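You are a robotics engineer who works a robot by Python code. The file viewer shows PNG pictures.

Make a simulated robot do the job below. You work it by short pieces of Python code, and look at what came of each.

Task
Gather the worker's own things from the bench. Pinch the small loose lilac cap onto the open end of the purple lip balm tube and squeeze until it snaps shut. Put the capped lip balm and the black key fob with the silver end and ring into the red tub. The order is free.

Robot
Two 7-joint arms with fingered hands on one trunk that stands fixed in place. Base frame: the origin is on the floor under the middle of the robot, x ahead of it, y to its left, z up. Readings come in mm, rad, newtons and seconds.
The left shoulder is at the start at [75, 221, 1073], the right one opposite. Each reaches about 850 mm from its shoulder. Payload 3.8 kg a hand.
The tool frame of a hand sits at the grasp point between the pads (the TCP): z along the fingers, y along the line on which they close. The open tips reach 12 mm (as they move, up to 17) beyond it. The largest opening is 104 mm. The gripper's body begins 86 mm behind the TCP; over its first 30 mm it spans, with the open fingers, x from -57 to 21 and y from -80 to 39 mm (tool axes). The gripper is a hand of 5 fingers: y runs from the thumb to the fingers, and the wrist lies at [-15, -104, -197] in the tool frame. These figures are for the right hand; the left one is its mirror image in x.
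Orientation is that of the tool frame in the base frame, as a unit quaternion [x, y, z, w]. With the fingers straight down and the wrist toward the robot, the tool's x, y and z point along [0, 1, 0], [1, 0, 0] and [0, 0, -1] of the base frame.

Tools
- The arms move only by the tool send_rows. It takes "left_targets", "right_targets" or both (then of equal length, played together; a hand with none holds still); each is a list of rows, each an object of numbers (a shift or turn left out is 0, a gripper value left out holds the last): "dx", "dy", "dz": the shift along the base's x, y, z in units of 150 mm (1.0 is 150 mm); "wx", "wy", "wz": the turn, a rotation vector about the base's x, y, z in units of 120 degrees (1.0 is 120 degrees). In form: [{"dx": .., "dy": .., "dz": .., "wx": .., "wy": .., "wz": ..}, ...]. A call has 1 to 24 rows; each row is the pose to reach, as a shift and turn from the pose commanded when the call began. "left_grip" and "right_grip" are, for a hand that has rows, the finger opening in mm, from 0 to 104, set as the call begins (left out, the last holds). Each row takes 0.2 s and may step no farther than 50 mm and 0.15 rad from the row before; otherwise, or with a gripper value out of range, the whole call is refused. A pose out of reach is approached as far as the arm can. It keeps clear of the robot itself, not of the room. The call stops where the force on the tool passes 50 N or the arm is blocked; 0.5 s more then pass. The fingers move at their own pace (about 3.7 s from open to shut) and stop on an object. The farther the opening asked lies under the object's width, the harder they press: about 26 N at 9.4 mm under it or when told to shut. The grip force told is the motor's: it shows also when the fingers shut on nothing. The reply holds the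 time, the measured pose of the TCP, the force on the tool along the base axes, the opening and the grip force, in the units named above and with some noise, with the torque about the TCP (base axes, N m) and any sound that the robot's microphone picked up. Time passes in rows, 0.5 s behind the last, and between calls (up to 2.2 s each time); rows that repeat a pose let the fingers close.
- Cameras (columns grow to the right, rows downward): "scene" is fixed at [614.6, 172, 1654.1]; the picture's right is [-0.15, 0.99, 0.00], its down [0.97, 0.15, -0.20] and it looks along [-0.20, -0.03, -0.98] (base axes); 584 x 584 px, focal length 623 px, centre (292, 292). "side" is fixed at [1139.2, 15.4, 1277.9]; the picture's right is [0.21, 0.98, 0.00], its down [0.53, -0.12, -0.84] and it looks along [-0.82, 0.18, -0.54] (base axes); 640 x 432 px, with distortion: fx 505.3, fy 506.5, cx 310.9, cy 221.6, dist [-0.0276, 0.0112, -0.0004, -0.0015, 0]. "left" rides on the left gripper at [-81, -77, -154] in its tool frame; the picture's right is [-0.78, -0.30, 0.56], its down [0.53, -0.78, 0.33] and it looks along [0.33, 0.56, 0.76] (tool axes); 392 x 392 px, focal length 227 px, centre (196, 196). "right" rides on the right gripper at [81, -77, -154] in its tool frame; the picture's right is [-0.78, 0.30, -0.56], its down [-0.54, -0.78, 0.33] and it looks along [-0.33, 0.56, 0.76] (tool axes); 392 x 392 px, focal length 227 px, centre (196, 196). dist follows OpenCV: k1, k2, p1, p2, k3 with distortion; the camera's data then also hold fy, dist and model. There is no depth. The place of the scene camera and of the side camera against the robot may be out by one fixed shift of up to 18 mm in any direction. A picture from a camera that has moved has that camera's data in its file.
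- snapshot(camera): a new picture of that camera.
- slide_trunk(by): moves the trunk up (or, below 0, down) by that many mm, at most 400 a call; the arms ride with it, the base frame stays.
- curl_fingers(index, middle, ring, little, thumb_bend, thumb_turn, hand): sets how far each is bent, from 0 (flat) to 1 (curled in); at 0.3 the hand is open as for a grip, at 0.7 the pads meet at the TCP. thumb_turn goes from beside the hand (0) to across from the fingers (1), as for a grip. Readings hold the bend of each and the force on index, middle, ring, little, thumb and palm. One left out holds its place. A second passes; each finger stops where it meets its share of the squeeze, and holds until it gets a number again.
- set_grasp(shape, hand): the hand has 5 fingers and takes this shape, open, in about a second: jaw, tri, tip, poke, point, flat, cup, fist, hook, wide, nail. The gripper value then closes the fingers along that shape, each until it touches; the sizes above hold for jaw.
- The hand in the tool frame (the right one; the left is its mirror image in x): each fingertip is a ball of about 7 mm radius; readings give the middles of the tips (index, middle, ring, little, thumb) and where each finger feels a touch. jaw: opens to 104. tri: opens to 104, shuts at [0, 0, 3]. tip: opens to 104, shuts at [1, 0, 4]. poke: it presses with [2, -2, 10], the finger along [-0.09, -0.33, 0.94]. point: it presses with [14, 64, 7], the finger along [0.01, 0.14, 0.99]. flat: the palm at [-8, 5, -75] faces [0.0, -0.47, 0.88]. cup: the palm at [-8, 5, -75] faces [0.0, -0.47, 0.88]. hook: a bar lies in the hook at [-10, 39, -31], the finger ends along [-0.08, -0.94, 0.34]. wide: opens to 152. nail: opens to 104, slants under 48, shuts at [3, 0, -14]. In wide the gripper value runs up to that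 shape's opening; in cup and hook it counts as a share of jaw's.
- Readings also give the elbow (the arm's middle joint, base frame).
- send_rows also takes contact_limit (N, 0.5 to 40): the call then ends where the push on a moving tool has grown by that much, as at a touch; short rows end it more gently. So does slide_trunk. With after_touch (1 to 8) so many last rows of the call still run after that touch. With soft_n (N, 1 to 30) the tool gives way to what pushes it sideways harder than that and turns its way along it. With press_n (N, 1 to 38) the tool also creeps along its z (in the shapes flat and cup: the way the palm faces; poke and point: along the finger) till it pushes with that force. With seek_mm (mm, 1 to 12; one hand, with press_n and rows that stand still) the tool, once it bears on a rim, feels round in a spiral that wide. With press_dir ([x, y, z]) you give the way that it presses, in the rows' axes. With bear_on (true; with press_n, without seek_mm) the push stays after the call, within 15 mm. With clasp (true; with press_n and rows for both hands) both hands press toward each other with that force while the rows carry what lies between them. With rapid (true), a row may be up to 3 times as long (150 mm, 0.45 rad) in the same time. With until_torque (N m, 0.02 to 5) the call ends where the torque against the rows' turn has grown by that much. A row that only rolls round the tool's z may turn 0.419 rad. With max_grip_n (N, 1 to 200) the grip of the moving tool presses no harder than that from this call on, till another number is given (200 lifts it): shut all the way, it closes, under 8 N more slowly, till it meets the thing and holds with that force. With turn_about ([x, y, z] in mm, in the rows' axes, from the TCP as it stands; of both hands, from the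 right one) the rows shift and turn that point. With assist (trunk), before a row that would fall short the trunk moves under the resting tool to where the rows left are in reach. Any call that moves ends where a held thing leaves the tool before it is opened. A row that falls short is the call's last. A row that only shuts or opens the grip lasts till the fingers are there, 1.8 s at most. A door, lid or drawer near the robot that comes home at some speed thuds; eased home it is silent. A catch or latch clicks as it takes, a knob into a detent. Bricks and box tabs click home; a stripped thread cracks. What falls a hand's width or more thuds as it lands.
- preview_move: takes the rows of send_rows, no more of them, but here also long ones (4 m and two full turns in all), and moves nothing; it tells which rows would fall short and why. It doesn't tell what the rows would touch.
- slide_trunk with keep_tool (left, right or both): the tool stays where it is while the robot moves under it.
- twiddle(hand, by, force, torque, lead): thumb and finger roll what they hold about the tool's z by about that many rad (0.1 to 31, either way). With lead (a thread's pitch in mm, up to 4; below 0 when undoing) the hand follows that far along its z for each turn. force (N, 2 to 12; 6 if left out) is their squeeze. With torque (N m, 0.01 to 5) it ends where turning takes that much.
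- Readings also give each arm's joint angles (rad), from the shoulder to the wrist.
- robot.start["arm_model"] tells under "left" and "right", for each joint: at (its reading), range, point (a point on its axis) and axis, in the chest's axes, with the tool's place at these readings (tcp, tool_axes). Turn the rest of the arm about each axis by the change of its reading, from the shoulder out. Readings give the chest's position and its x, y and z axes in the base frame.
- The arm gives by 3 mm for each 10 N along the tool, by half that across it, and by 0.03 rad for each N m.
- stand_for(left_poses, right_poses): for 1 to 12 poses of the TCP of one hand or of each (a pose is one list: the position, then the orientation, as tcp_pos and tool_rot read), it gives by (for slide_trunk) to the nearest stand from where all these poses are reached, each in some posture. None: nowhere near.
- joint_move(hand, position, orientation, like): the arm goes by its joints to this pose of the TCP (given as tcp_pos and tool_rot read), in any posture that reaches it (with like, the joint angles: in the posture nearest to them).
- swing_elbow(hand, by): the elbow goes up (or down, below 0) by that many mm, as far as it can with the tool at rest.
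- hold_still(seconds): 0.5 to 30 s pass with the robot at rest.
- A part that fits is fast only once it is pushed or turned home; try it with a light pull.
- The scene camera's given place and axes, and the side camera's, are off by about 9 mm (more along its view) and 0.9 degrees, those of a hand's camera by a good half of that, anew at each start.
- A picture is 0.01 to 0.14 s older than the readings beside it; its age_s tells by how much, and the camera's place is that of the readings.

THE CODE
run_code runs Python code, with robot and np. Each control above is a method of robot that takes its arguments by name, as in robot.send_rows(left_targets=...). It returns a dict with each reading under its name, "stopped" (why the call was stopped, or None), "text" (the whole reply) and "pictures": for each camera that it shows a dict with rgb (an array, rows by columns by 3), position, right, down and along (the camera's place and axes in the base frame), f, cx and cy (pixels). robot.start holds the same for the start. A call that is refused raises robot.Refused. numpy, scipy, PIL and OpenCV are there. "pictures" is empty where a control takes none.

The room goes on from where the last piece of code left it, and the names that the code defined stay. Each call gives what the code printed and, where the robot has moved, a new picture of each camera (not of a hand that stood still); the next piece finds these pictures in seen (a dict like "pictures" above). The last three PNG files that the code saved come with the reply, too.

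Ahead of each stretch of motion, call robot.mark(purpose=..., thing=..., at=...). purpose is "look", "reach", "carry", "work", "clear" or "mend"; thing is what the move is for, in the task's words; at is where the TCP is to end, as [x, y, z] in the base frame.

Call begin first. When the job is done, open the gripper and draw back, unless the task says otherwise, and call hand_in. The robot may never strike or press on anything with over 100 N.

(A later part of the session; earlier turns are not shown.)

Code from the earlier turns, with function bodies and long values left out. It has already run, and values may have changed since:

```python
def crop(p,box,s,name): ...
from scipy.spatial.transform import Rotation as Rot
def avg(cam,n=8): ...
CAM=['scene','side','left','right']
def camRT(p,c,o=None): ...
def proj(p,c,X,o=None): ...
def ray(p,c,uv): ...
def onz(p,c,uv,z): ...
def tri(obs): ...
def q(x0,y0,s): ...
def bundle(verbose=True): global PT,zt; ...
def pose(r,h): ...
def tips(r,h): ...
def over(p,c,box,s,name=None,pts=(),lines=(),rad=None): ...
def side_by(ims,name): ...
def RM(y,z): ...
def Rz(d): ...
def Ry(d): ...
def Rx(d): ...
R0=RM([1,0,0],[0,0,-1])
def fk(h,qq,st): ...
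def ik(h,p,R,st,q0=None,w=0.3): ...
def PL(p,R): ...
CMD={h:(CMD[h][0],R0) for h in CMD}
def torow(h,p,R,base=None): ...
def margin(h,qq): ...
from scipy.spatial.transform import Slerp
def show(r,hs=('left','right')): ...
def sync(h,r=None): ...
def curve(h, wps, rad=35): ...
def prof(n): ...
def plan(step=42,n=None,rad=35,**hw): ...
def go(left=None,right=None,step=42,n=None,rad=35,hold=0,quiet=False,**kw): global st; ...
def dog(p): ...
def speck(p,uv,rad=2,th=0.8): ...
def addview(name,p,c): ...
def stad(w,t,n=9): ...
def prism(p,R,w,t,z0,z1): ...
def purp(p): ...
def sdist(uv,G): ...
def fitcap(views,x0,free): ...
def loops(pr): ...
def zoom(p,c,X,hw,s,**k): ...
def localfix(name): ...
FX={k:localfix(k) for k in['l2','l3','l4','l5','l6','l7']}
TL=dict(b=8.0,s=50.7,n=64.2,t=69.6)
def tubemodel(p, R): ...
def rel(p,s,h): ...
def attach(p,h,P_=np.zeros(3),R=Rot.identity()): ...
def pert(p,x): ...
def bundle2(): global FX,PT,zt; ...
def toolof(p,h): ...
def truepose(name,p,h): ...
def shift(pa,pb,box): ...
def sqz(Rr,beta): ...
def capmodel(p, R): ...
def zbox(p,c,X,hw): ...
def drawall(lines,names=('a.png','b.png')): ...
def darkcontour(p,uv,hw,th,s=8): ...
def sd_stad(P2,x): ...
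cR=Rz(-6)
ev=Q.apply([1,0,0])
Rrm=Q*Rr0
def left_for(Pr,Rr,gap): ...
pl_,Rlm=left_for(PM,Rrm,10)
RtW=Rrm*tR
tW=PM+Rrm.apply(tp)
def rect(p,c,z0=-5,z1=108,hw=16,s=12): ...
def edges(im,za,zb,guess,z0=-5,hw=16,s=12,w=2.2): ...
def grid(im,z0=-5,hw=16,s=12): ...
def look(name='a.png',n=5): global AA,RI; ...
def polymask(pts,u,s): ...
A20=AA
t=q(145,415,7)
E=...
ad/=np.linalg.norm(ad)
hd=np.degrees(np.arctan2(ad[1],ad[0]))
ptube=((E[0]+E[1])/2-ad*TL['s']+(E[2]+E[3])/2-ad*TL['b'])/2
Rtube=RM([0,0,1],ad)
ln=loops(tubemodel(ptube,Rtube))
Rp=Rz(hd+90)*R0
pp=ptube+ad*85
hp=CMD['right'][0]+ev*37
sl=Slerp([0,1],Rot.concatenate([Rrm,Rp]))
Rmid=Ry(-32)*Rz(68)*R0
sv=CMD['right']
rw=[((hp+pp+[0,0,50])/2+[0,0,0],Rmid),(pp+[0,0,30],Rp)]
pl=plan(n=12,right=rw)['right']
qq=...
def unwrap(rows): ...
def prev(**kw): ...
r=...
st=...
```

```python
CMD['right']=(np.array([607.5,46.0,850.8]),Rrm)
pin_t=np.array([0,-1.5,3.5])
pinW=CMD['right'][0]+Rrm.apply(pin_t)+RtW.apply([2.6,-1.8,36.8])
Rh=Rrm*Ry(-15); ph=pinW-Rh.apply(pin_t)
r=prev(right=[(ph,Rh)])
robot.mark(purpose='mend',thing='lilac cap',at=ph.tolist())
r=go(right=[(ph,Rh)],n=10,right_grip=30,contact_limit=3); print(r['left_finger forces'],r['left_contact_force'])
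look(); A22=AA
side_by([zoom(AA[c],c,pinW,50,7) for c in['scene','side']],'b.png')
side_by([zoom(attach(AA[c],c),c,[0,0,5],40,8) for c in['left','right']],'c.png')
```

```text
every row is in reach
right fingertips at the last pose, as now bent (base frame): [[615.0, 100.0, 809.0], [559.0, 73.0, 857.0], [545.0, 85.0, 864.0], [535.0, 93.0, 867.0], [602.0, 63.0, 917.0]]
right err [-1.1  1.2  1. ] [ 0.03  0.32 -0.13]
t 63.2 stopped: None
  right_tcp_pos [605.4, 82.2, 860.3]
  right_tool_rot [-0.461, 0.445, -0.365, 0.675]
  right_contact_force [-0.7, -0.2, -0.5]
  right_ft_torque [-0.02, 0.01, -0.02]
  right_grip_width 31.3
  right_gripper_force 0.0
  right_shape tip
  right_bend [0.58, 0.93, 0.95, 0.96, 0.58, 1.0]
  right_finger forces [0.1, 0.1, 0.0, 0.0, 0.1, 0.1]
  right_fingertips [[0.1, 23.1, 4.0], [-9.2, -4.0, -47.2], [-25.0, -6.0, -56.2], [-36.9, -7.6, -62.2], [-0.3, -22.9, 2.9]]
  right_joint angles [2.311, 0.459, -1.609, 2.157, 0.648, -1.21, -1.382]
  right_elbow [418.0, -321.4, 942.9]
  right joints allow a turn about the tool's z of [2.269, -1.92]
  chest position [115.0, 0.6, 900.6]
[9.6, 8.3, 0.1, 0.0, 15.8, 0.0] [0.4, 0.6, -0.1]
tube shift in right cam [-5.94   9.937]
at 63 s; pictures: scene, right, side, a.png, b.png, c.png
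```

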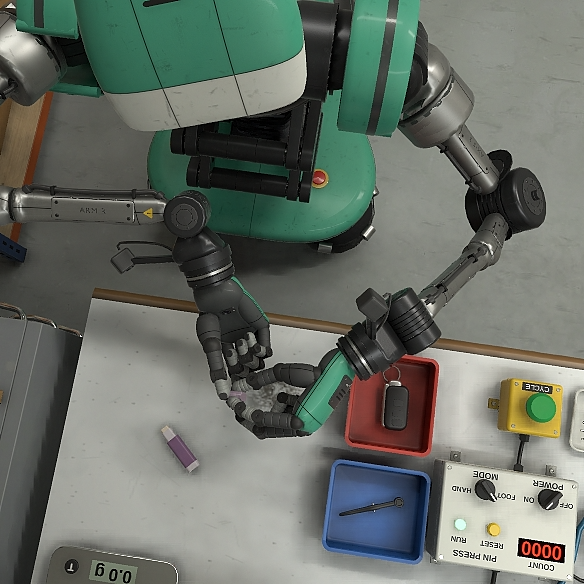

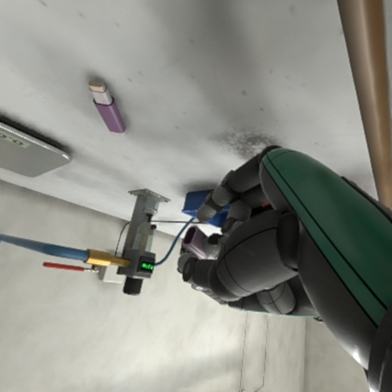

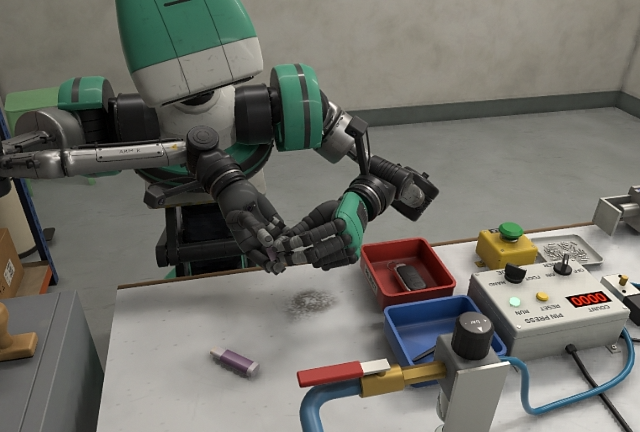

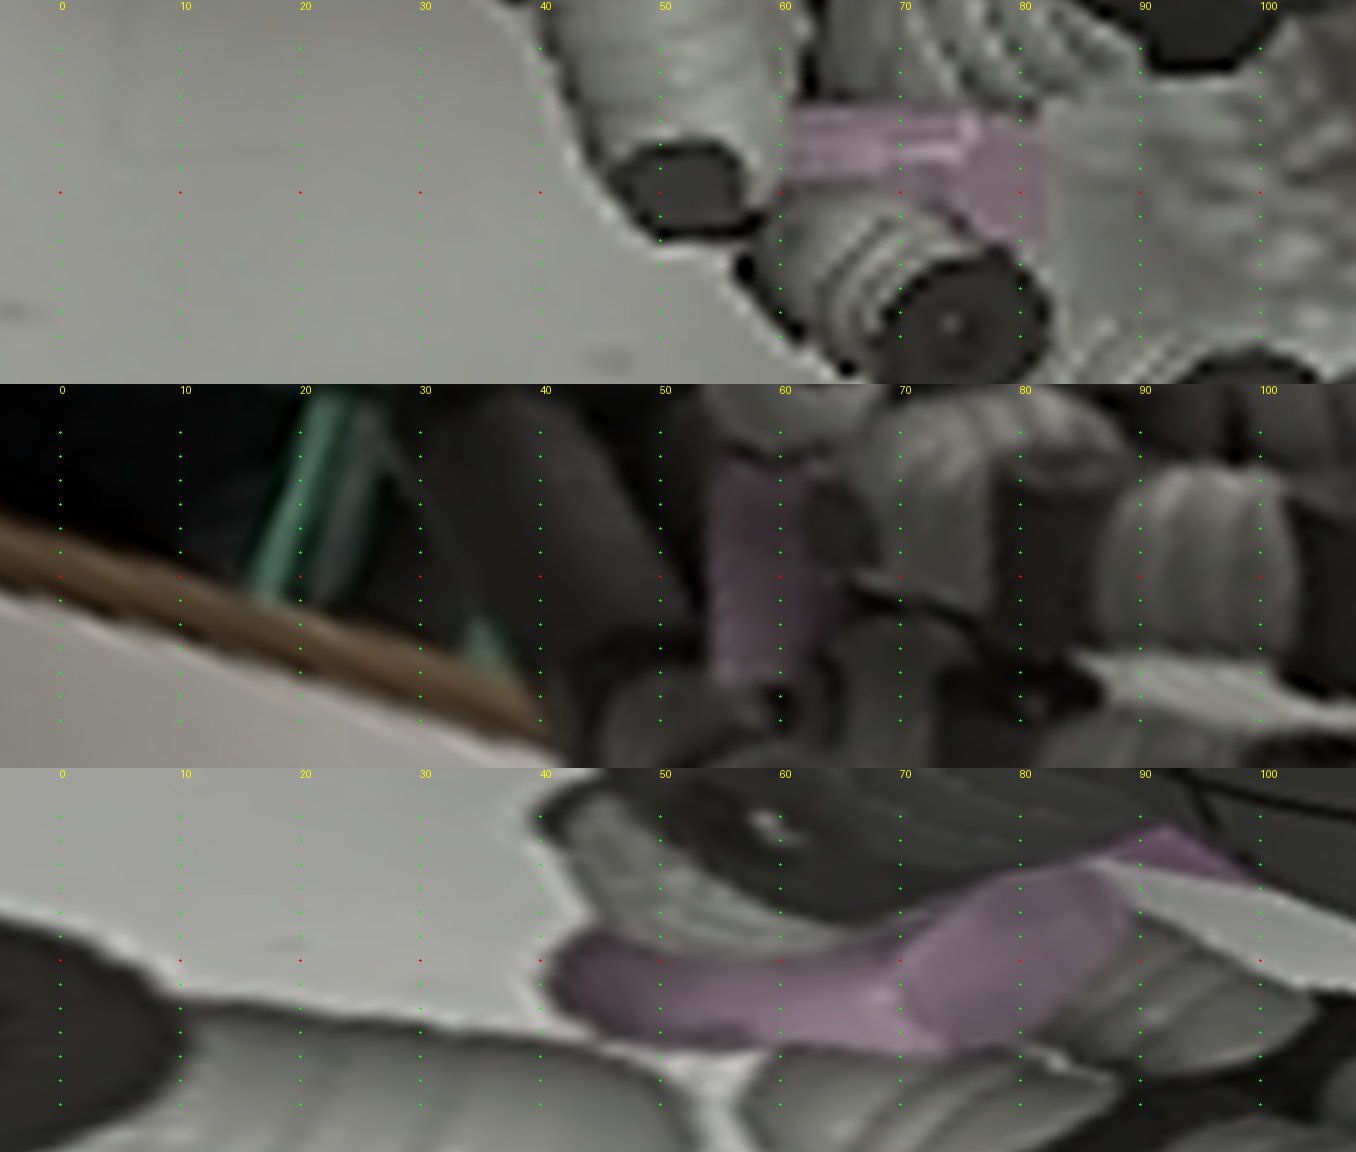

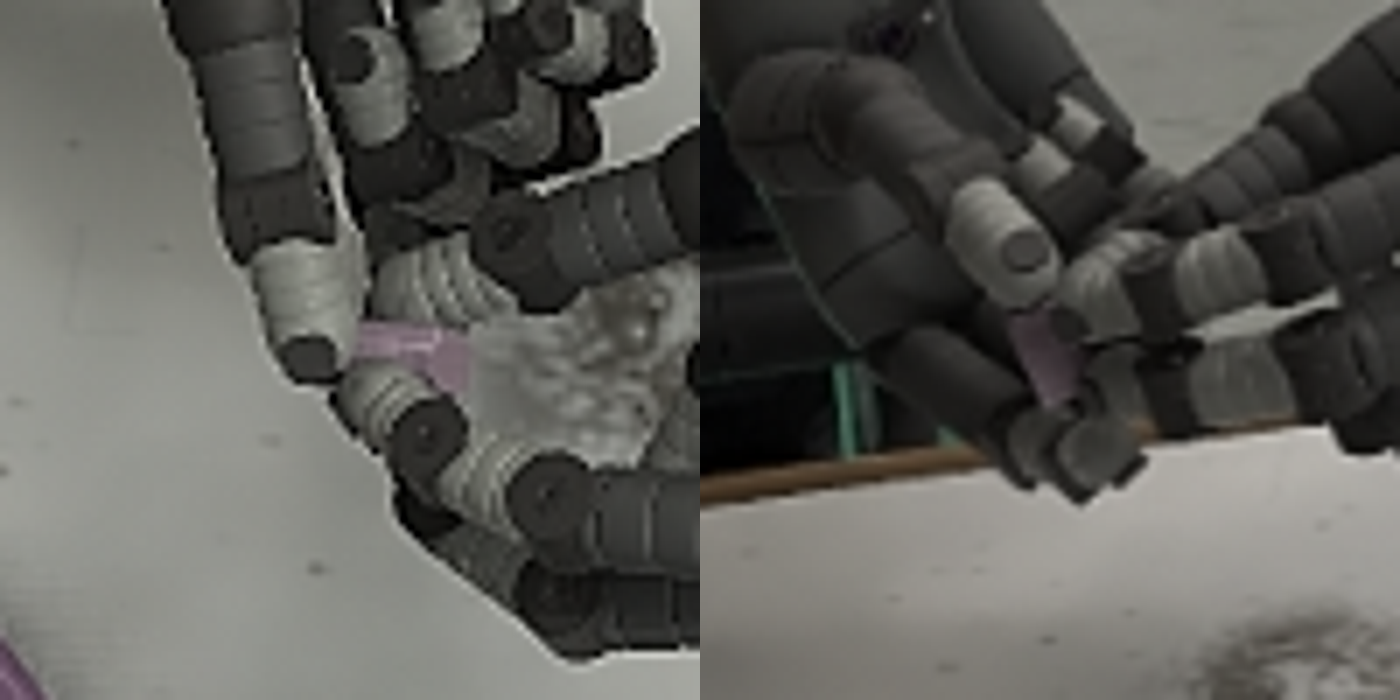

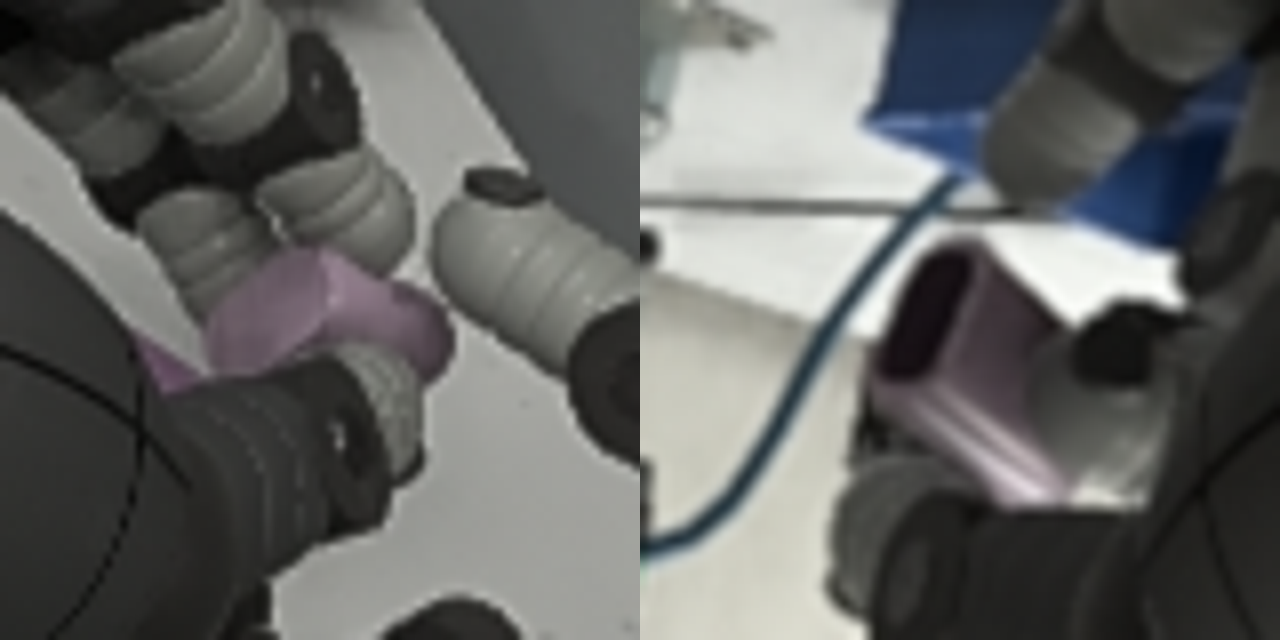

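```python
Pr,Rr=truepose('r22',A22['right'],'right'); Pl,Rl=truepose('l22',A22['left'],'left')
ur=proj(attach(A22['right'],'right'),'right',[0,0,5])[0].astype(int)-40; ul=proj(attach(A22['left'],'left'),'left',[0,0,5])[0].astype(int)-40
usc=proj(A22['scene'],'scene',pinW)[0].astype(int)-50; usd=proj(A22['side'],'side',pinW)[0].astype(int)-50
mouth,res=tri([(FX['r22'],'right',ur+np.array([927-640,316])/8),(A22['side'],'side',usd+np.array([1023-700,362])/7)]); print(res)
th,res=tri([(FX['r22'],'right',ur+np.array([897-640,525])/8),(A22['side'],'side',usd+np.array([1018-700,266])/7),(FX['l22'],'left',ul+np.array([487,249])/8),(A22['scene'],'scene',usc+np.array([313,329])/7)]); print(res)
ix,res=tri([(FX['r22'],'right',ur+np.array([1038-640,155])/8),(A22['side'],'side',usd+np.array([1100-700,442])/7)]); print(res)
for n,X in(('mouth',mouth),('thumb',th),('index',ix)): print(n,RtW.inv().apply(X-tW),Rr.inv().apply(X-Pr))
print('tips by reading',RtW.inv().apply(Pr+Rr.apply(np.array(st['right_fingertips'])[[4,0]])-tW))
Rcap=Rlm*cR
VW={'left':FX['l22'],'right':FX['r22'],'scene':A22['scene'],'side':A22['side']}
BX={c:zbox(VW[c],c,mouth+6*ev,32 if c in('left','right') else 26) for c in VW}; SC={c:10 if c in('left','right') else 12 for c in VW}
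drawall(loops(capmodel(mouth,Rcap)+prism(mouth,Rcap,16.2,9.1,0,0)[:1])+[[th,ix]])
print(st['left_fingertips'],st['left_touch'])
```

```text
T1 [0.3 1.4]; T2 [0.6 1.2]; T3 [0.7 1.2]; T10 [-0.3  1.2]; T11 [0.3 1.3]; T20 [1.3 1.3]; T21 [0.9 1.2]; T22 [1.  1.3]; r22 8
r22 [-0.876  0.049  1.177] [ 0.051 -0.098  0.013] 0.10881794961328416
right true [606.072  81.688 858.529] -CMD [-0.4    0.682 -0.774] [ 0.169  0.258 -0.029]
T2 [-0.3  1.1]; T3 [-0.4  1.1]; T6 [-1.   0.6]; T7 [-0.9  0.7]; l22 4
l22 [-0.369 -1.062 -1.922] [0.082 0.043 0.14 ] 0.07306828169579353
left true [609.485  93.433 867.428] -CMD [ 0.385 -0.667  0.428] [ 0.1   -0.107  0.231]
[array([0.103, 0.152]), array([-0.048,  0.097])]
[array([0.698, 0.962]), array([0.055, 0.459]), array([0.887, 0.846]), array([-0.023,  0.86 ])]
[array([0.132, 0.183]), array([-0.069,  0.126])]
mouth [ 0.251  2.289 54.05 ] [ 6.193 -3.239  1.236]
thumb [-19.286   1.945  60.74 ] [ -0.175 -22.749   3.559]
index [24.321  2.233 60.968] [-0.49  20.85   2.732]
tips by reading [[-19.428   2.616  60.691]
 [ 26.552   0.825  60.73 ]]
[[-8.4, 7.3, 4.5], [8.1, 8.7, 3.8], [25.0, -4.4, -64.2], [37.0, -5.7, -70.3], [0.1, -11.1, 2.9]] [[-6.5, 4.0, 2.3], [5.9, 4.0, 4.1], None, None, [0.5, -7.2, 3.3]]
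at 63 s; pictures: a.png, b.png
```

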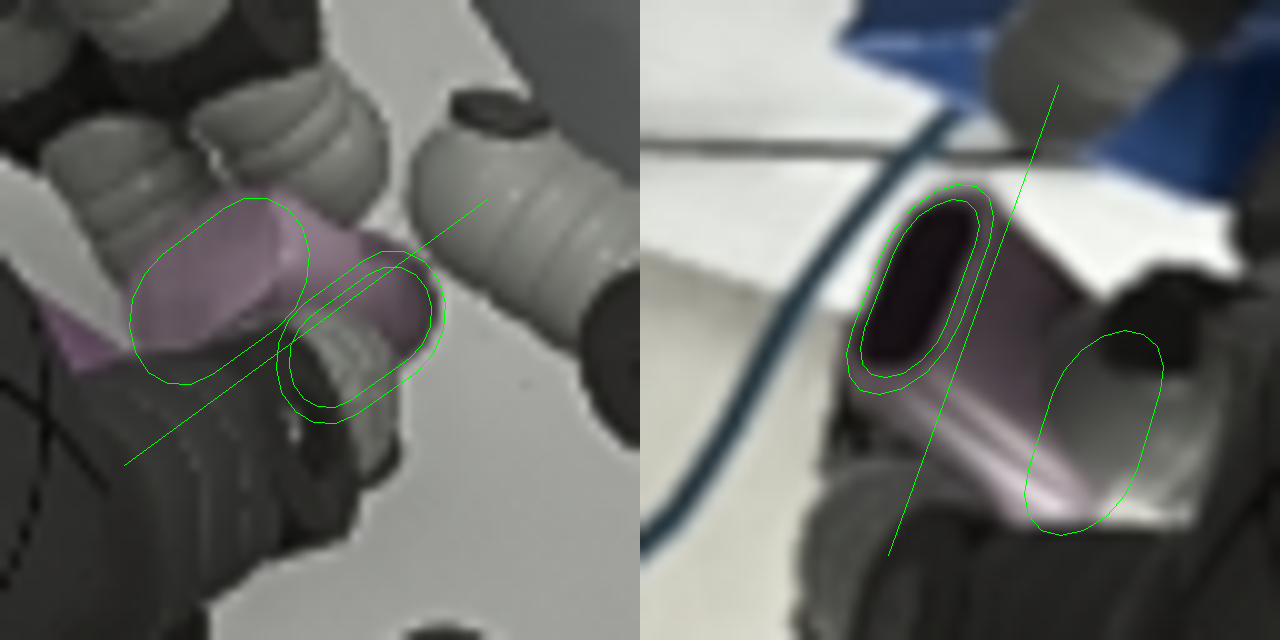

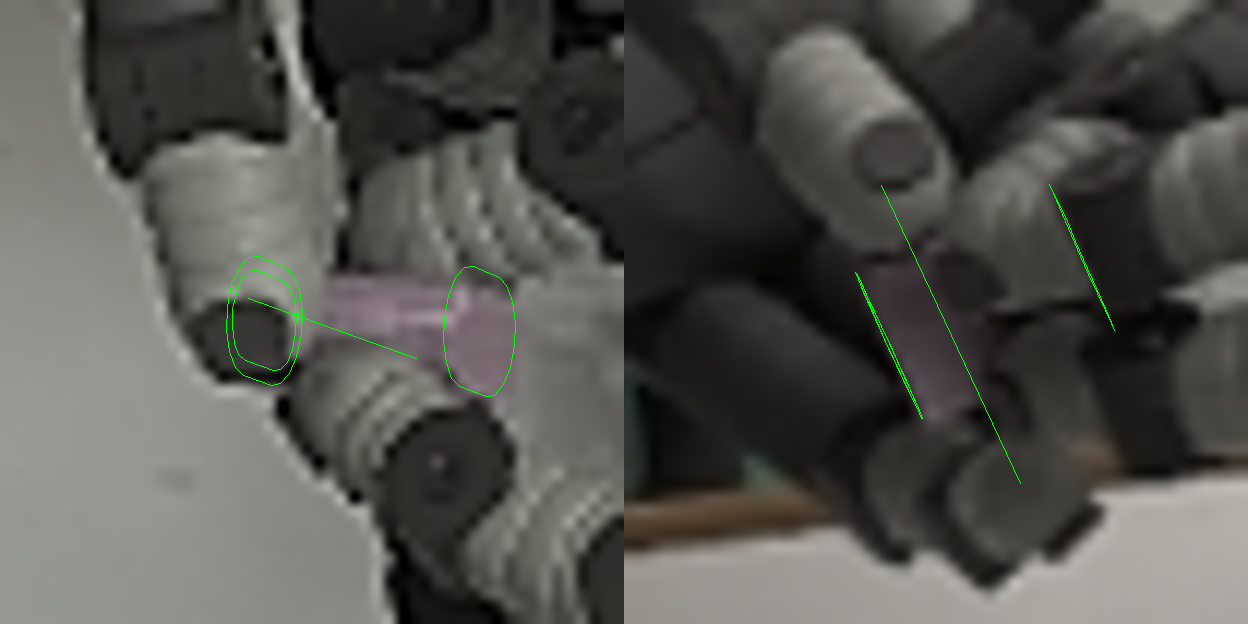

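```python
r=go(right=[(CMD['right'][0]+RtW.apply([-1.9,-0.1,-0.9]),Rh)],n=1,hold=4,right_grip=0,max_grip_n=5)
print(r['left_finger forces'],r['left_contact_force'],r['left_fingertips'],r['left_touch'])
A23={c:avg(c,3) for c in CAM}
side_by([zoom(A23[c],c,pinW,50,7) for c in['scene','side']],'b.png')
side_by([zoom(attach(A23[c],c),c,[0,0,5],40,8) for c in['left','right']],'c.png')
```

```text
right err [-1.   0.7 -1.4] [ 0.03  0.32 -0.13]
t 64.7 stopped: None
  right_tcp_pos [605.5, 80.3, 859.4]
  right_tool_rot [-0.461, 0.445, -0.365, 0.675]
  right_contact_force [-0.7, 0.2, -0.6]
  right_mean force [-0.24, 0.15, 0.22]
  right_ft_torque [0.02, 0.01, 0.01]
  right_grip_width 13.5
  right_gripper_force 4.8
  right_shape tip
  right_bend [0.64, 0.96, 0.98, 0.99, 0.64, 1.0]
  right_finger forces [5.1, 0.0, 0.0, 0.1, 4.9, 0.0]
  right_fingertips [[-0.1, 14.1, 3.3], [-8.4, -4.2, -51.0], [-24.3, -7.2, -59.5], [-36.2, -7.9, -65.6], [-0.1, -16.1, 2.7]]
  right_touch [[-0.3, 8.8, 4.9], None, None, None, [-0.4, -9.4, 3.3]]
  right_joint angles [2.314, 0.466, -1.606, 2.161, 0.654, -1.21, -1.386]
  right_elbow [418.7, -327.3, 943.1]
  right joints allow a turn about the tool's z of [2.269, -1.92]
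  chest position [115.0, 0.7, 900.6]
[9.0, 9.3, 0.1, 0.0, 15.6, 0.1] [0.6, -0.6, -1.4] [[-9.2, 8.1, 3.2], [8.1, 8.7, 3.8], [25.0, -4.4, -64.2], [37.0, -5.7, -70.3], [-0.8, -11.3, 3.4]] [[-6.0, 4.2, 4.0], [6.7, 5.3, 3.6], None, None, [0.2, -7.4, 3.4]]
at 65 s; pictures: scene, right, side, b.png, c.png
```

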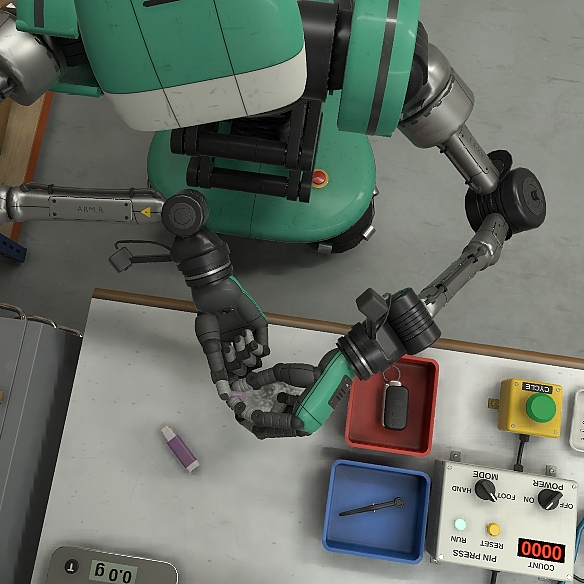

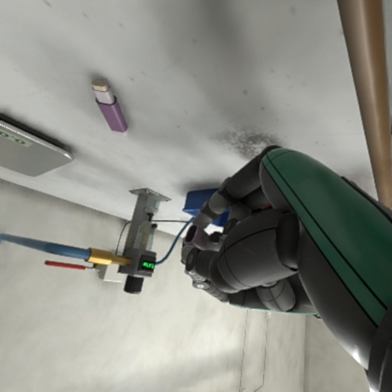

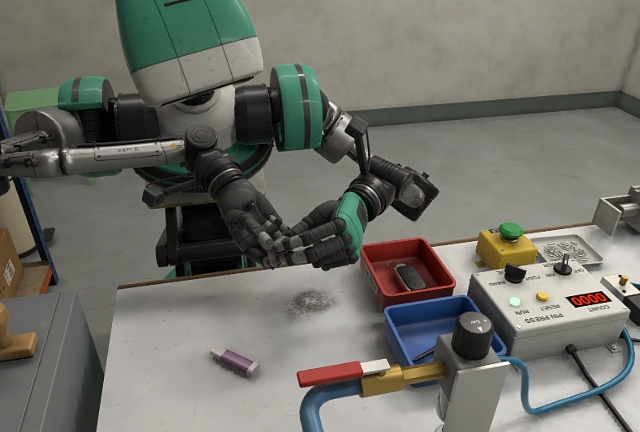

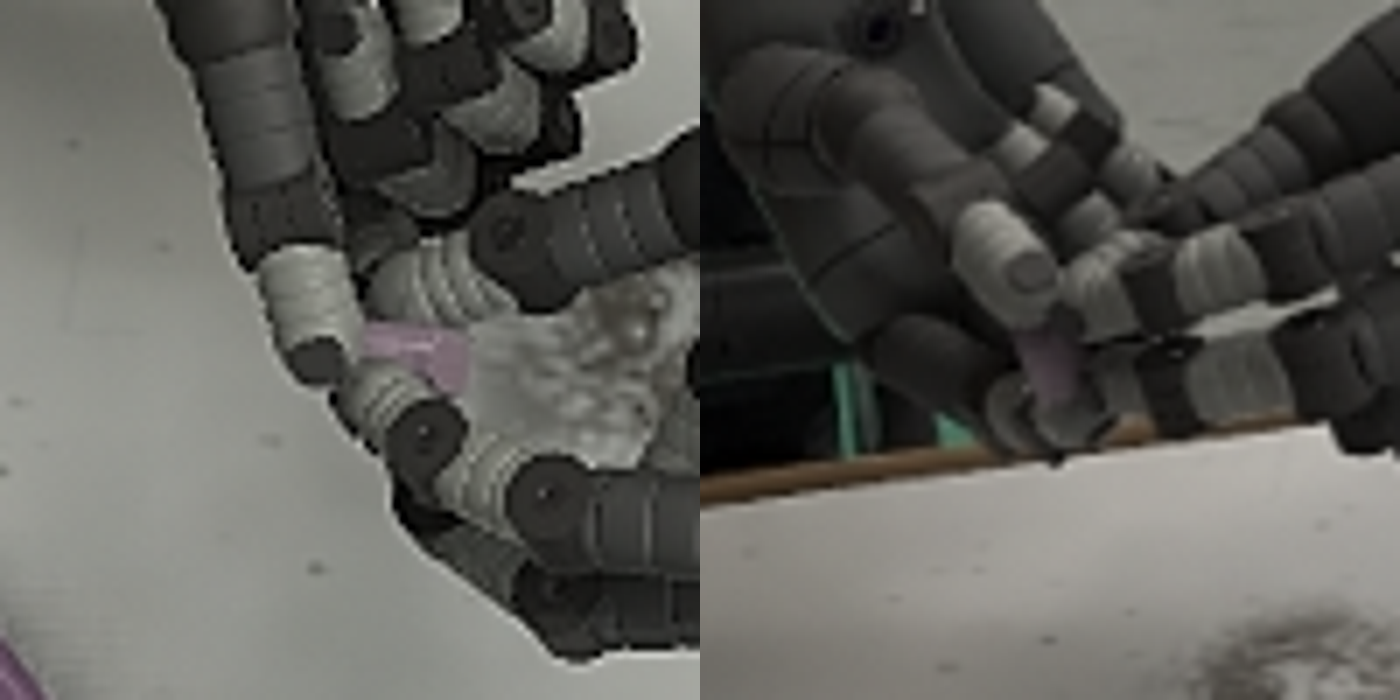

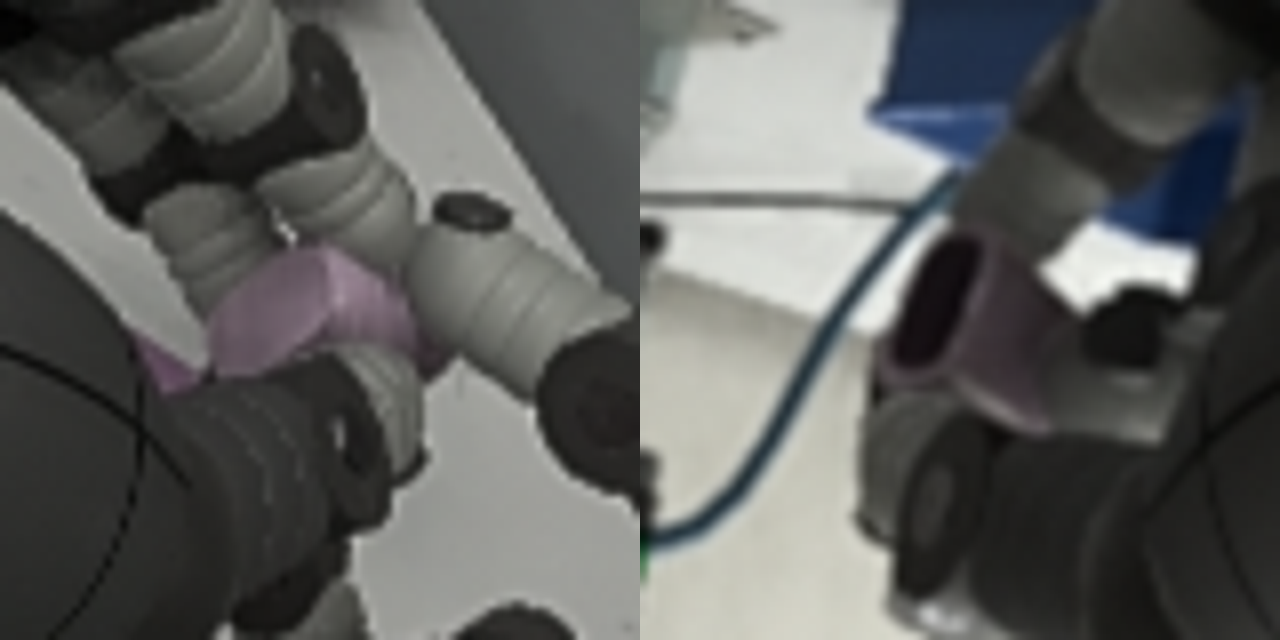

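```python
CMD['left']=(np.array([609.5,93.9,867.4]),Rlm)
robot.mark(purpose='clear',thing='lilac cap',at=(CMD['left'][0]+45*ev).tolist())
r=go(left=[CMD['left']],n=1,left_grip=16,quiet=True); print(r['stopped'],r['left_grip_width'],r['left_finger forces'],r['right_finger forces'],r.get('right_touch'))
if not r['stopped'] and max(r['left_finger forces'])<0.6:
    r=go(left=[(CMD['left'][0]+45*ev+RtW.apply([0,-3,0]),Rlm)],n=5); print(r['right_finger forces'],r['right_fingertips'],r.get('right_touch'))
A24={c:avg(c,3) for c in CAM}
side_by([zoom(A24[c],c,pinW,30,11) for c in['scene','side']],'b.png')
side_by([zoom(A24['left'],'left',pinW,30,11),zoom(attach(A24['right'],'right'),'right',[0,0,5],40,8)],'c.png')
```

```text
left err [-0.6  0.3 -0.7] [-0.1   0.18  0.2 ]
None 15.8 [0.0, 0.0, 0.0, 0.0, 0.1, 0.1] [4.8, 0.0, 0.0, 0.1, 4.8, 0.0] [[0.0, 9.2, 3.9], None, None, None, [0.4, -10.8, 3.6]]
left err [ 0.6 -0.  -1.5] [-0.1   0.18  0.2 ]
t 67.5 stopped: None
  left_tcp_pos [609.2, 136.8, 879.7]
  left_tool_rot [0.599, 0.539, -0.353, 0.475]
  left_contact_force [1.0, 0.4, 0.0]
  left_ft_torque [-0.01, 0.01, 0.03]
  left_grip_width 16.0
  left_gripper_force 0.1
  left_shape tri
  left_bend [0.64, 0.64, 0.95, 0.96, 0.64, 1.0]
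  left_finger forces [0.0, 0.0, 0.0, 0.1, 0.0, 0.0]
  left_fingertips [[-9.5, 15.0, 4.0], [8.3, 14.7, 4.7], [24.9, -7.6, -55.5], [35.4, -8.2, -61.6], [0.4, -15.5, 2.3]]
  left_joint angles [0.909, 0.904, -0.065, 2.11, 1.559, -0.785, 0.913]
  left_elbow [242.5, 450.1, 724.6]
  left joints allow a turn about the tool's z of [3.316, -2.443]
  chest position [115.0, 0.7, 900.6]
[4.9, 0.0, 0.1, 0.0, 4.8, 0.1] [[-0.1, 14.1, 3.3], [-8.1, -3.3, -55.4], [-25.4, -6.2, -64.5], [-36.7, -6.1, -68.8], [-0.1, -16.1, 2.7]] [[-0.5, 9.0, 3.9], None, None, None, [0.3, -9.3, 2.9]]
at 68 s; pictures: scene, left, side, b.png, c.png
```

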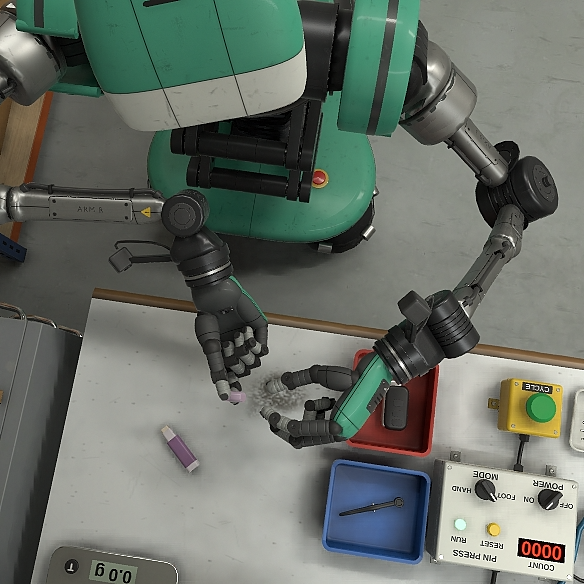

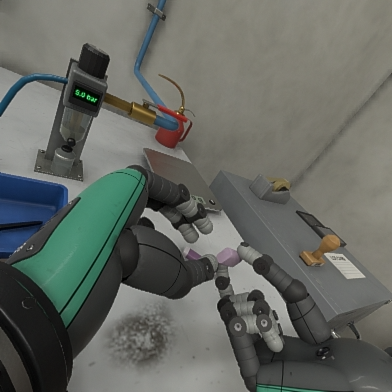

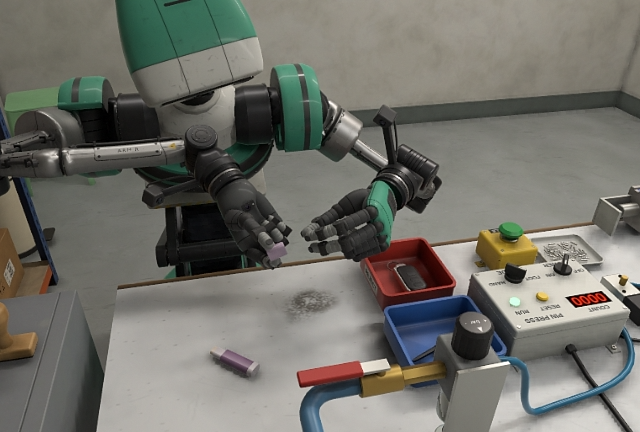

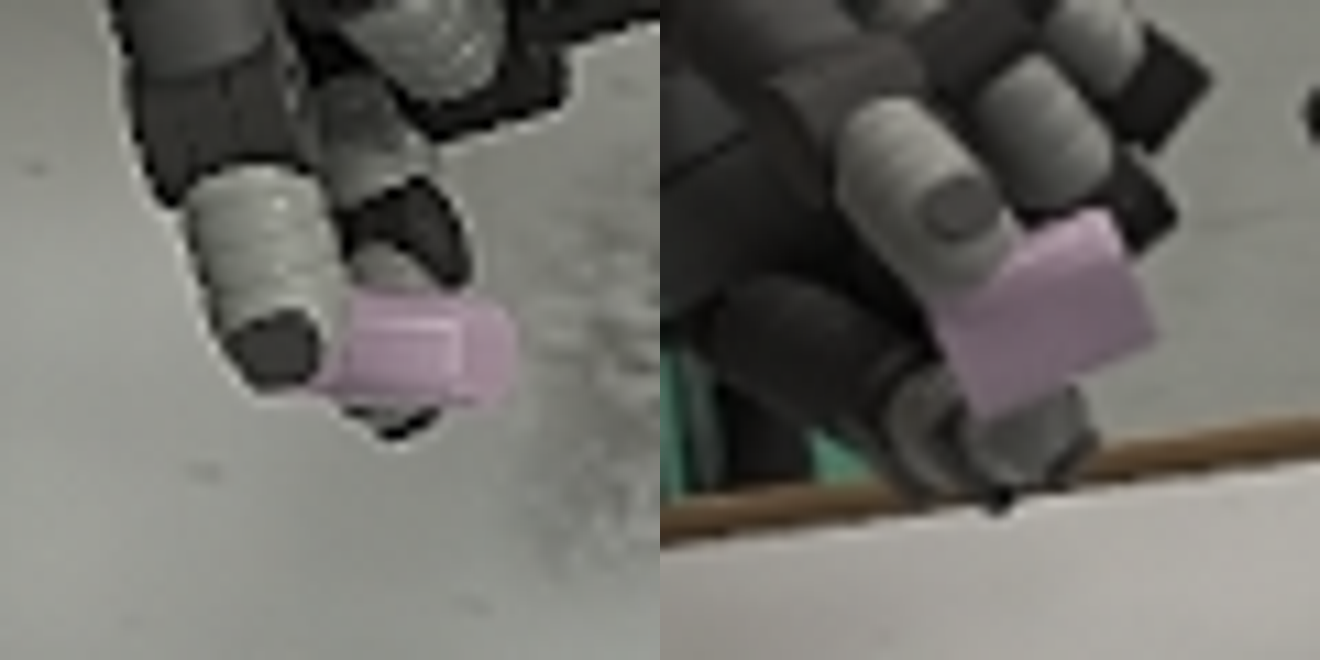

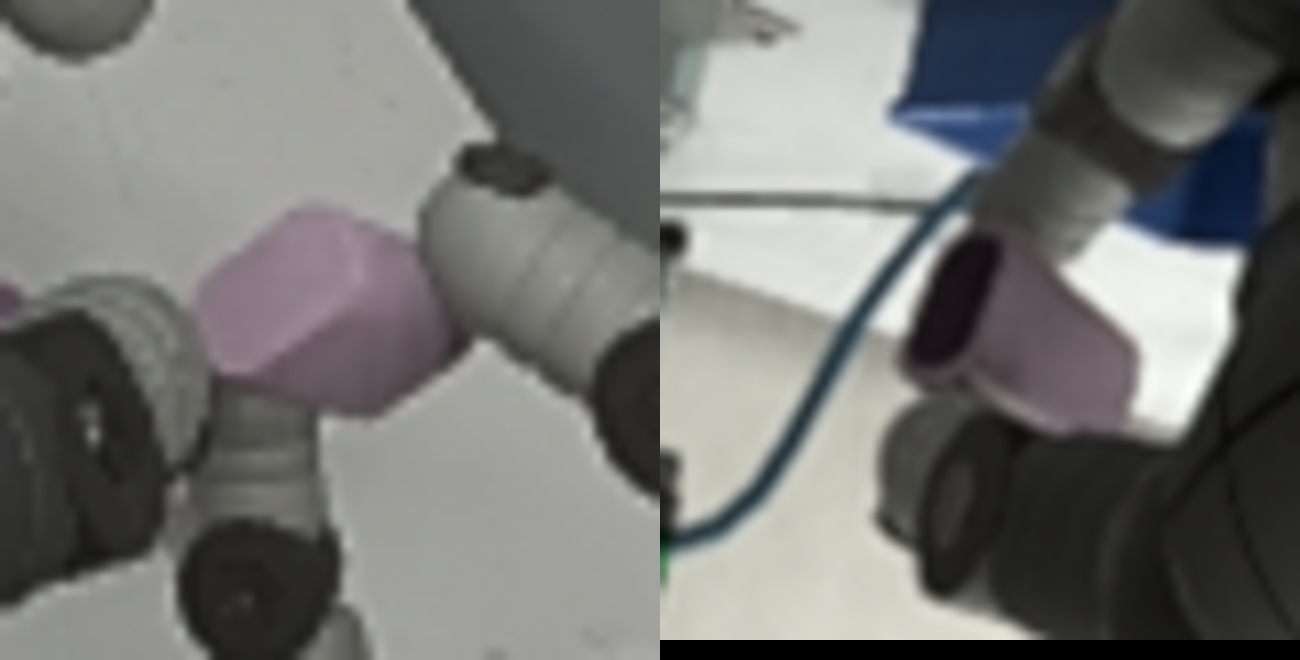

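```python
Rp=Rz(hd+90)*R0*Ry(-15); cap_t=np.array([5.6,-1.0,1.9])   # mouth centre in the right tool
def cap_at(z,h=0,lat=0): return ptube+Rtube.apply([lat,h,z])-Rp.apply(cap_t)
pp=cap_at(TL['t']+9,18); print(pp)
Rmid=Ry(-30)*Rz(72)*R0; pm=(CMD['right'][0]+pp)/2+[0,0,12]
lwait=np.array([640,255,880.]); Rlw=Rz(-10)*R0
lmid=(np.array([630,235,895.]),Slerp([0,1],Rot.concatenate([Rlm,Rlw]))(0.5))
p1=plan(n=6,right=[(pm,Rmid)],left=[lmid]); sv=dict(CMD); CMD['right']=(pm,Rmid); CMD['left']=lmid
p2=plan(n=6,right=[(pp,Rp)],left=[(lwait,Rlw)]); CMD.update(sv)
r=prev(left=p1['left']+p2['left']+[(lwait,Rlw)]*2,right=p1['right']+p2['right']+[(cap_at(78,3),Rp),(cap_at(50,3),Rp)])
print([ (p_+R_.apply([81,-77,-154])).round().tolist() for p_,R_ in p1['right']+p2['right']])
if 'every row' in r['text']:
    robot.mark(purpose='carry',thing='lilac cap',at=cap_at(TL['t']+6,2).tolist())
    r=go(right=[(pm,Rmid)],left=[lmid],step=42,quiet=True); print(r['stopped'],r['right_finger forces'],r.get('right_touch'))
    if not r['stopped']: r=go(right=[(pp,Rp)],left=[(lwait,Rlw)],step=42)
    A25={c:avg(c,3) for c in CAM}
    side_by([zoom(A25[c],c,pp,50,7) for c in['right','side']],'b.png')
```

```text
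[655.648 -22.445 777.285]
every row is in reach
left fingertips at the last pose, as now bent (base frame): [[653.0, 243.0, 876.0], [656.0, 260.0, 876.0], [637.0, 281.0, 936.0], [638.0, 292.0, 942.0], [624.0, 257.0, 877.0]]
right fingertips at the last pose, as now bent (base frame): [[684.0, -11.0, 759.0], [677.0, 7.0, 819.0], [665.0, -2.0, 831.0], [658.0, -10.0, 839.0], [662.0, 10.0, 760.0]]
[[476.0, -60.0, 878.0], [462.0, -49.0, 870.0], [453.0, -35.0, 874.0], [452.0, -24.0, 887.0], [461.0, -19.0, 905.0], [467.0, -20.0, 914.0], [465.0, 3.0, 912.0], [479.0, 57.0, 911.0], [519.0, 101.0, 910.0], [580.0, 126.0, 910.0], [648.0, 125.0, 907.0], [678.0, 117.0, 905.0]]
left err [-1.2  0.1  0.3] [-0.41  0.13  0.21]
right err [0.1 0.  0.3] [ 0.03 -0.16  0.02]
None [4.9, 0.1, 0.0, 0.0, 4.9, 0.0] [[1.0, 9.4, 4.3], None, None, None, [0.9, -9.9, 2.6]]
left err [ 0.3 -0.2  0.2] [-0.15  0.18 -0.14]
right err [-0.6  1.1  0.5] [-0.22 -0.4  -0.05]
t 76.2 stopped: None
  left_tcp_pos [640.3, 254.8, 880.2]
  left_tool_rot [0.767, 0.642, -0.002, 0.0]
  left_contact_force [-0.7, 0.5, -0.1]
  left_ft_torque [0.0, -0.05, 0.01]
  left_grip_width 16.0
  left_gripper_force 0.0
  left_shape tri
  left_bend [0.64, 0.64, 0.95, 0.96, 0.64, 1.0]
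  left_finger forces [0.0, 0.1, 0.0, 0.1, 0.0, 0.1]
  left_fingertips [[-9.5, 15.0, 4.0], [8.3, 14.7, 4.7], [24.9, -7.6, -55.5], [35.4, -8.2, -61.6], [0.4, -15.5, 2.3]]
  left_joint angles [1.855, 0.892, -0.656, 1.751, 1.187, -1.744, 0.438]
  left_elbow [345.4, 436.8, 855.5]
  right_tcp_pos [655.0, -21.3, 777.8]
  right_tool_rot [0.907, 0.401, -0.117, 0.056]
  right_contact_force [0.3, 0.1, 0.3]
  right_ft_torque [0.04, 0.0, 0.03]
  right_grip_width 13.8
  right_gripper_force 4.9
  right_shape tip
  right_bend [0.64, 1.0, 1.0, 1.0, 0.64, 1.0]
  right_finger forces [4.8, 0.1, 0.0, 0.0, 4.8, 0.0]
  right_fingertips [[-0.1, 14.1, 3.3], [-7.8, -2.2, -56.2], [-24.9, -5.1, -63.8], [-36.7, -6.1, -68.8], [-0.1, -16.4, 3.4]]
  right_touch [[0.9, 9.6, 3.5], None, None, None, [0.4, -10.7, 3.4]]
  right_joint angles [2.316, 0.047, -1.613, 1.171, 1.18, -2.002, 1.621]
  right_elbow [431.7, -203.9, 947.0]
  left joints allow a turn about the tool's z of [1.745, -2.269]
  right joints allow a turn about the tool's z of [0.524, -2.618]
  chest position [115.2, 0.7, 900.5]
at 76 s; pictures: scene, right, left, side, b.png
```

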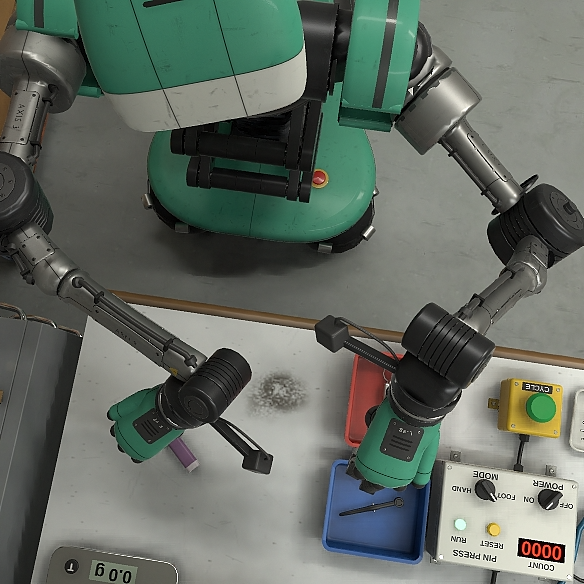

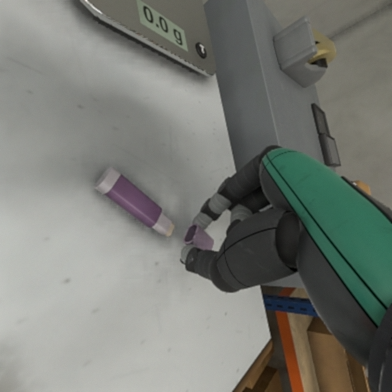

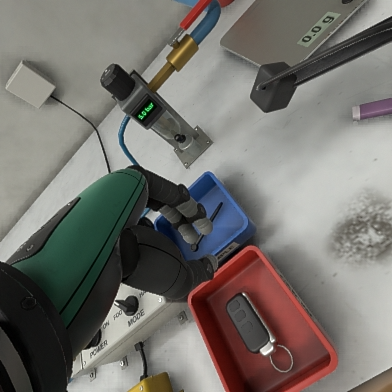

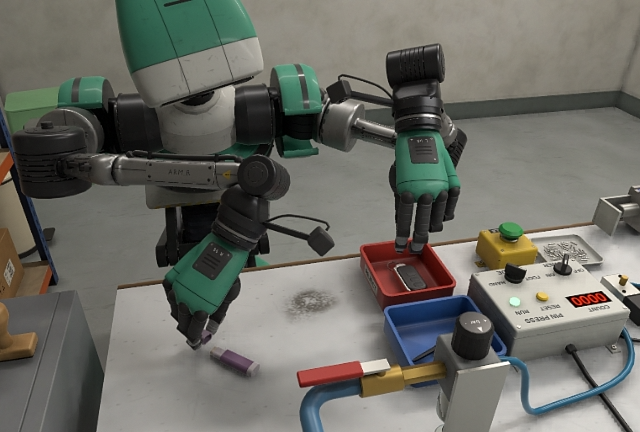

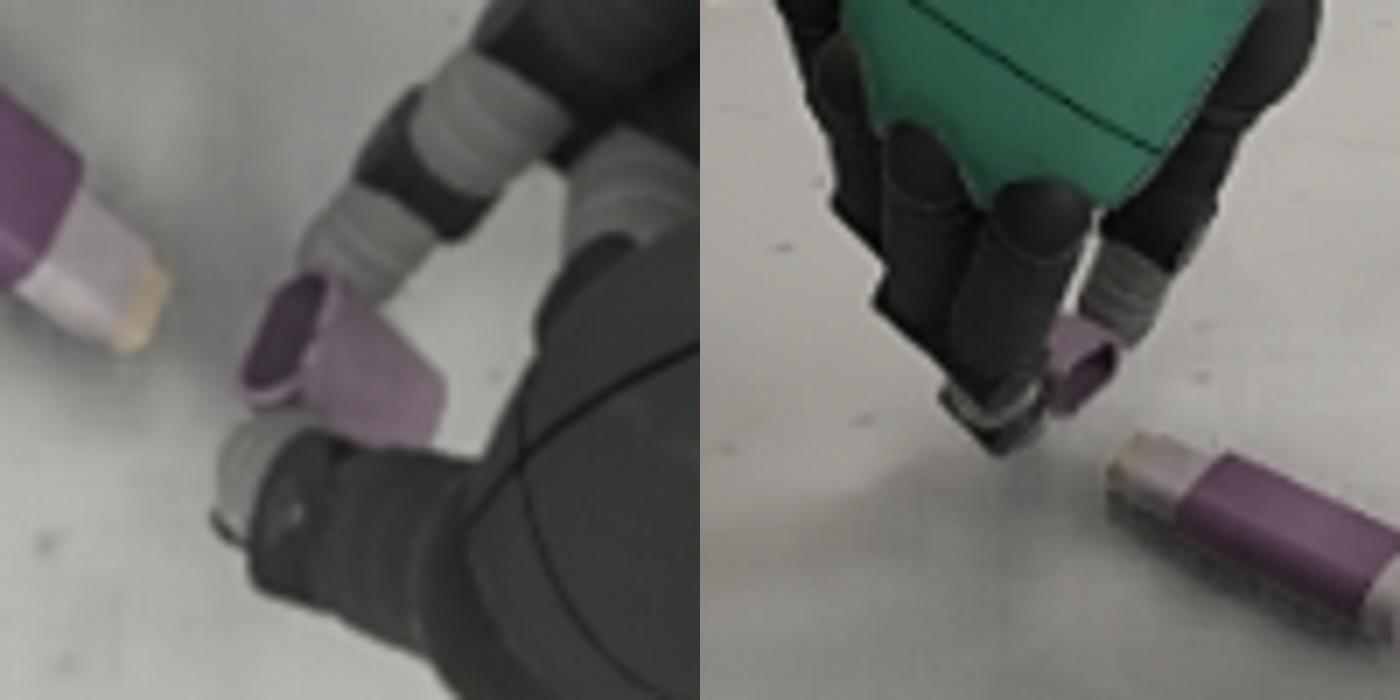

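```python
Pr,Rr=truepose('r25',A25['right'],'right')
ur=proj(A25['right'],'right',pp)[0].astype(int)-50; usd=proj(A25['side'],'side',pp)[0].astype(int)-50
mouth,res=tri([(FX['r25'],'right',ur+np.array([286,333])/7),(A25['side'],'side',usd+np.array([1087-700,375])/7)]); print(res)
m_=Rtube.inv().apply(mouth-ptube); print('mouth in tube frame',m_,'tool',Rr.inv().apply(mouth-Pr))
print('thumb height',(Pr+Rr.apply([0,-16.2,3.1]))[2]-zt,'index',(Pr+Rr.apply([0,14.1,3.5]))[2]-zt)
VW={'left':A25['left'],'right':FX['r25'],'scene':A25['scene'],'side':A25['side']}
BX={c:zbox(VW[c],c,ptube+ad*55,56 if c=='right' else 36) for c in VW}; SC={c:7 if c=='right' else 9 for c in VW}
drawall(loops(capmodel(mouth,Rtube*Rx(180))+tubemodel(ptube,Rtube)))
dh=(Pr+Rr.apply([0,-16.2,3.1]))[2]-zt-9.0
r=go(right=[(CMD['right'][0]+Rtube.apply([-m_[0],-dh,TL['t']+5-m_[2]]),Rp)],n=6,contact_limit=3)
A26={c:avg(c,3) for c in ['right','side']}
side_by([zoom(A26[c],c,ptube+ad*72,50,7) for c in['right','side']],'c.png')
```

```text
T6 [0.6 1.3]; T9 [0.9 1.4]; T10 [-0.7 -0.5]; T11 [-0.  1.]; r25 4
r25 [-0.376  1.082  1.186] [-0.02   0.043  0.007] 0.10041689821091428
right true [655.865 -20.504 777.425] -CMD [0.217 1.941 0.141] [-0.335 -0.311 -0.225]
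[array([0.065, 0.03 ]), array([0.027, 0.034])]
mouth in tube frame [-0.689 17.564 77.377] tool [ 5.399 -0.595  2.543]
thumb height 24.311912670731658 index 24.166571002808837
right err [ 0.7  0.2 -0.2] [-0.22 -0.4  -0.05]
t 77.8 stopped: None
  right_tcp_pos [658.7, -20.7, 761.8]
  right_tool_rot [0.907, 0.401, -0.117, 0.056]
  right_contact_force [-0.6, 0.8, 1.3]
  right_ft_torque [0.02, 0.05, 0.04]
  right_grip_width 15.7
  right_gripper_force 5.0
  right_shape tip
  right_bend [0.65, 1.0, 1.0, 1.0, 0.64, 1.0]
  right_finger forces [5.1, 0.1, 0.0, 0.0, 7.1, 0.0]
  right_fingertips [[0.9, 13.5, 4.4], [-7.8, -2.2, -56.2], [-24.9, -5.1, -63.8], [-36.7, -6.1, -68.8], [-1.1, -16.2, 3.2]]
  right_touch [[-0.3, 9.2, 4.0], None, None, None, [-0.7, -12.7, 5.1]]
  right_joint angles [2.377, 0.033, -1.745, 1.164, 1.3, -1.911, 1.655]
  right_elbow [431.0, -200.5, 957.0]
  right joints allow a turn about the tool's z of [0.524, -2.618]
  chest position [113.7, -0.8, 899.8]
at 78 s; pictures: scene, right, side, a.png, b.png, c.png
```

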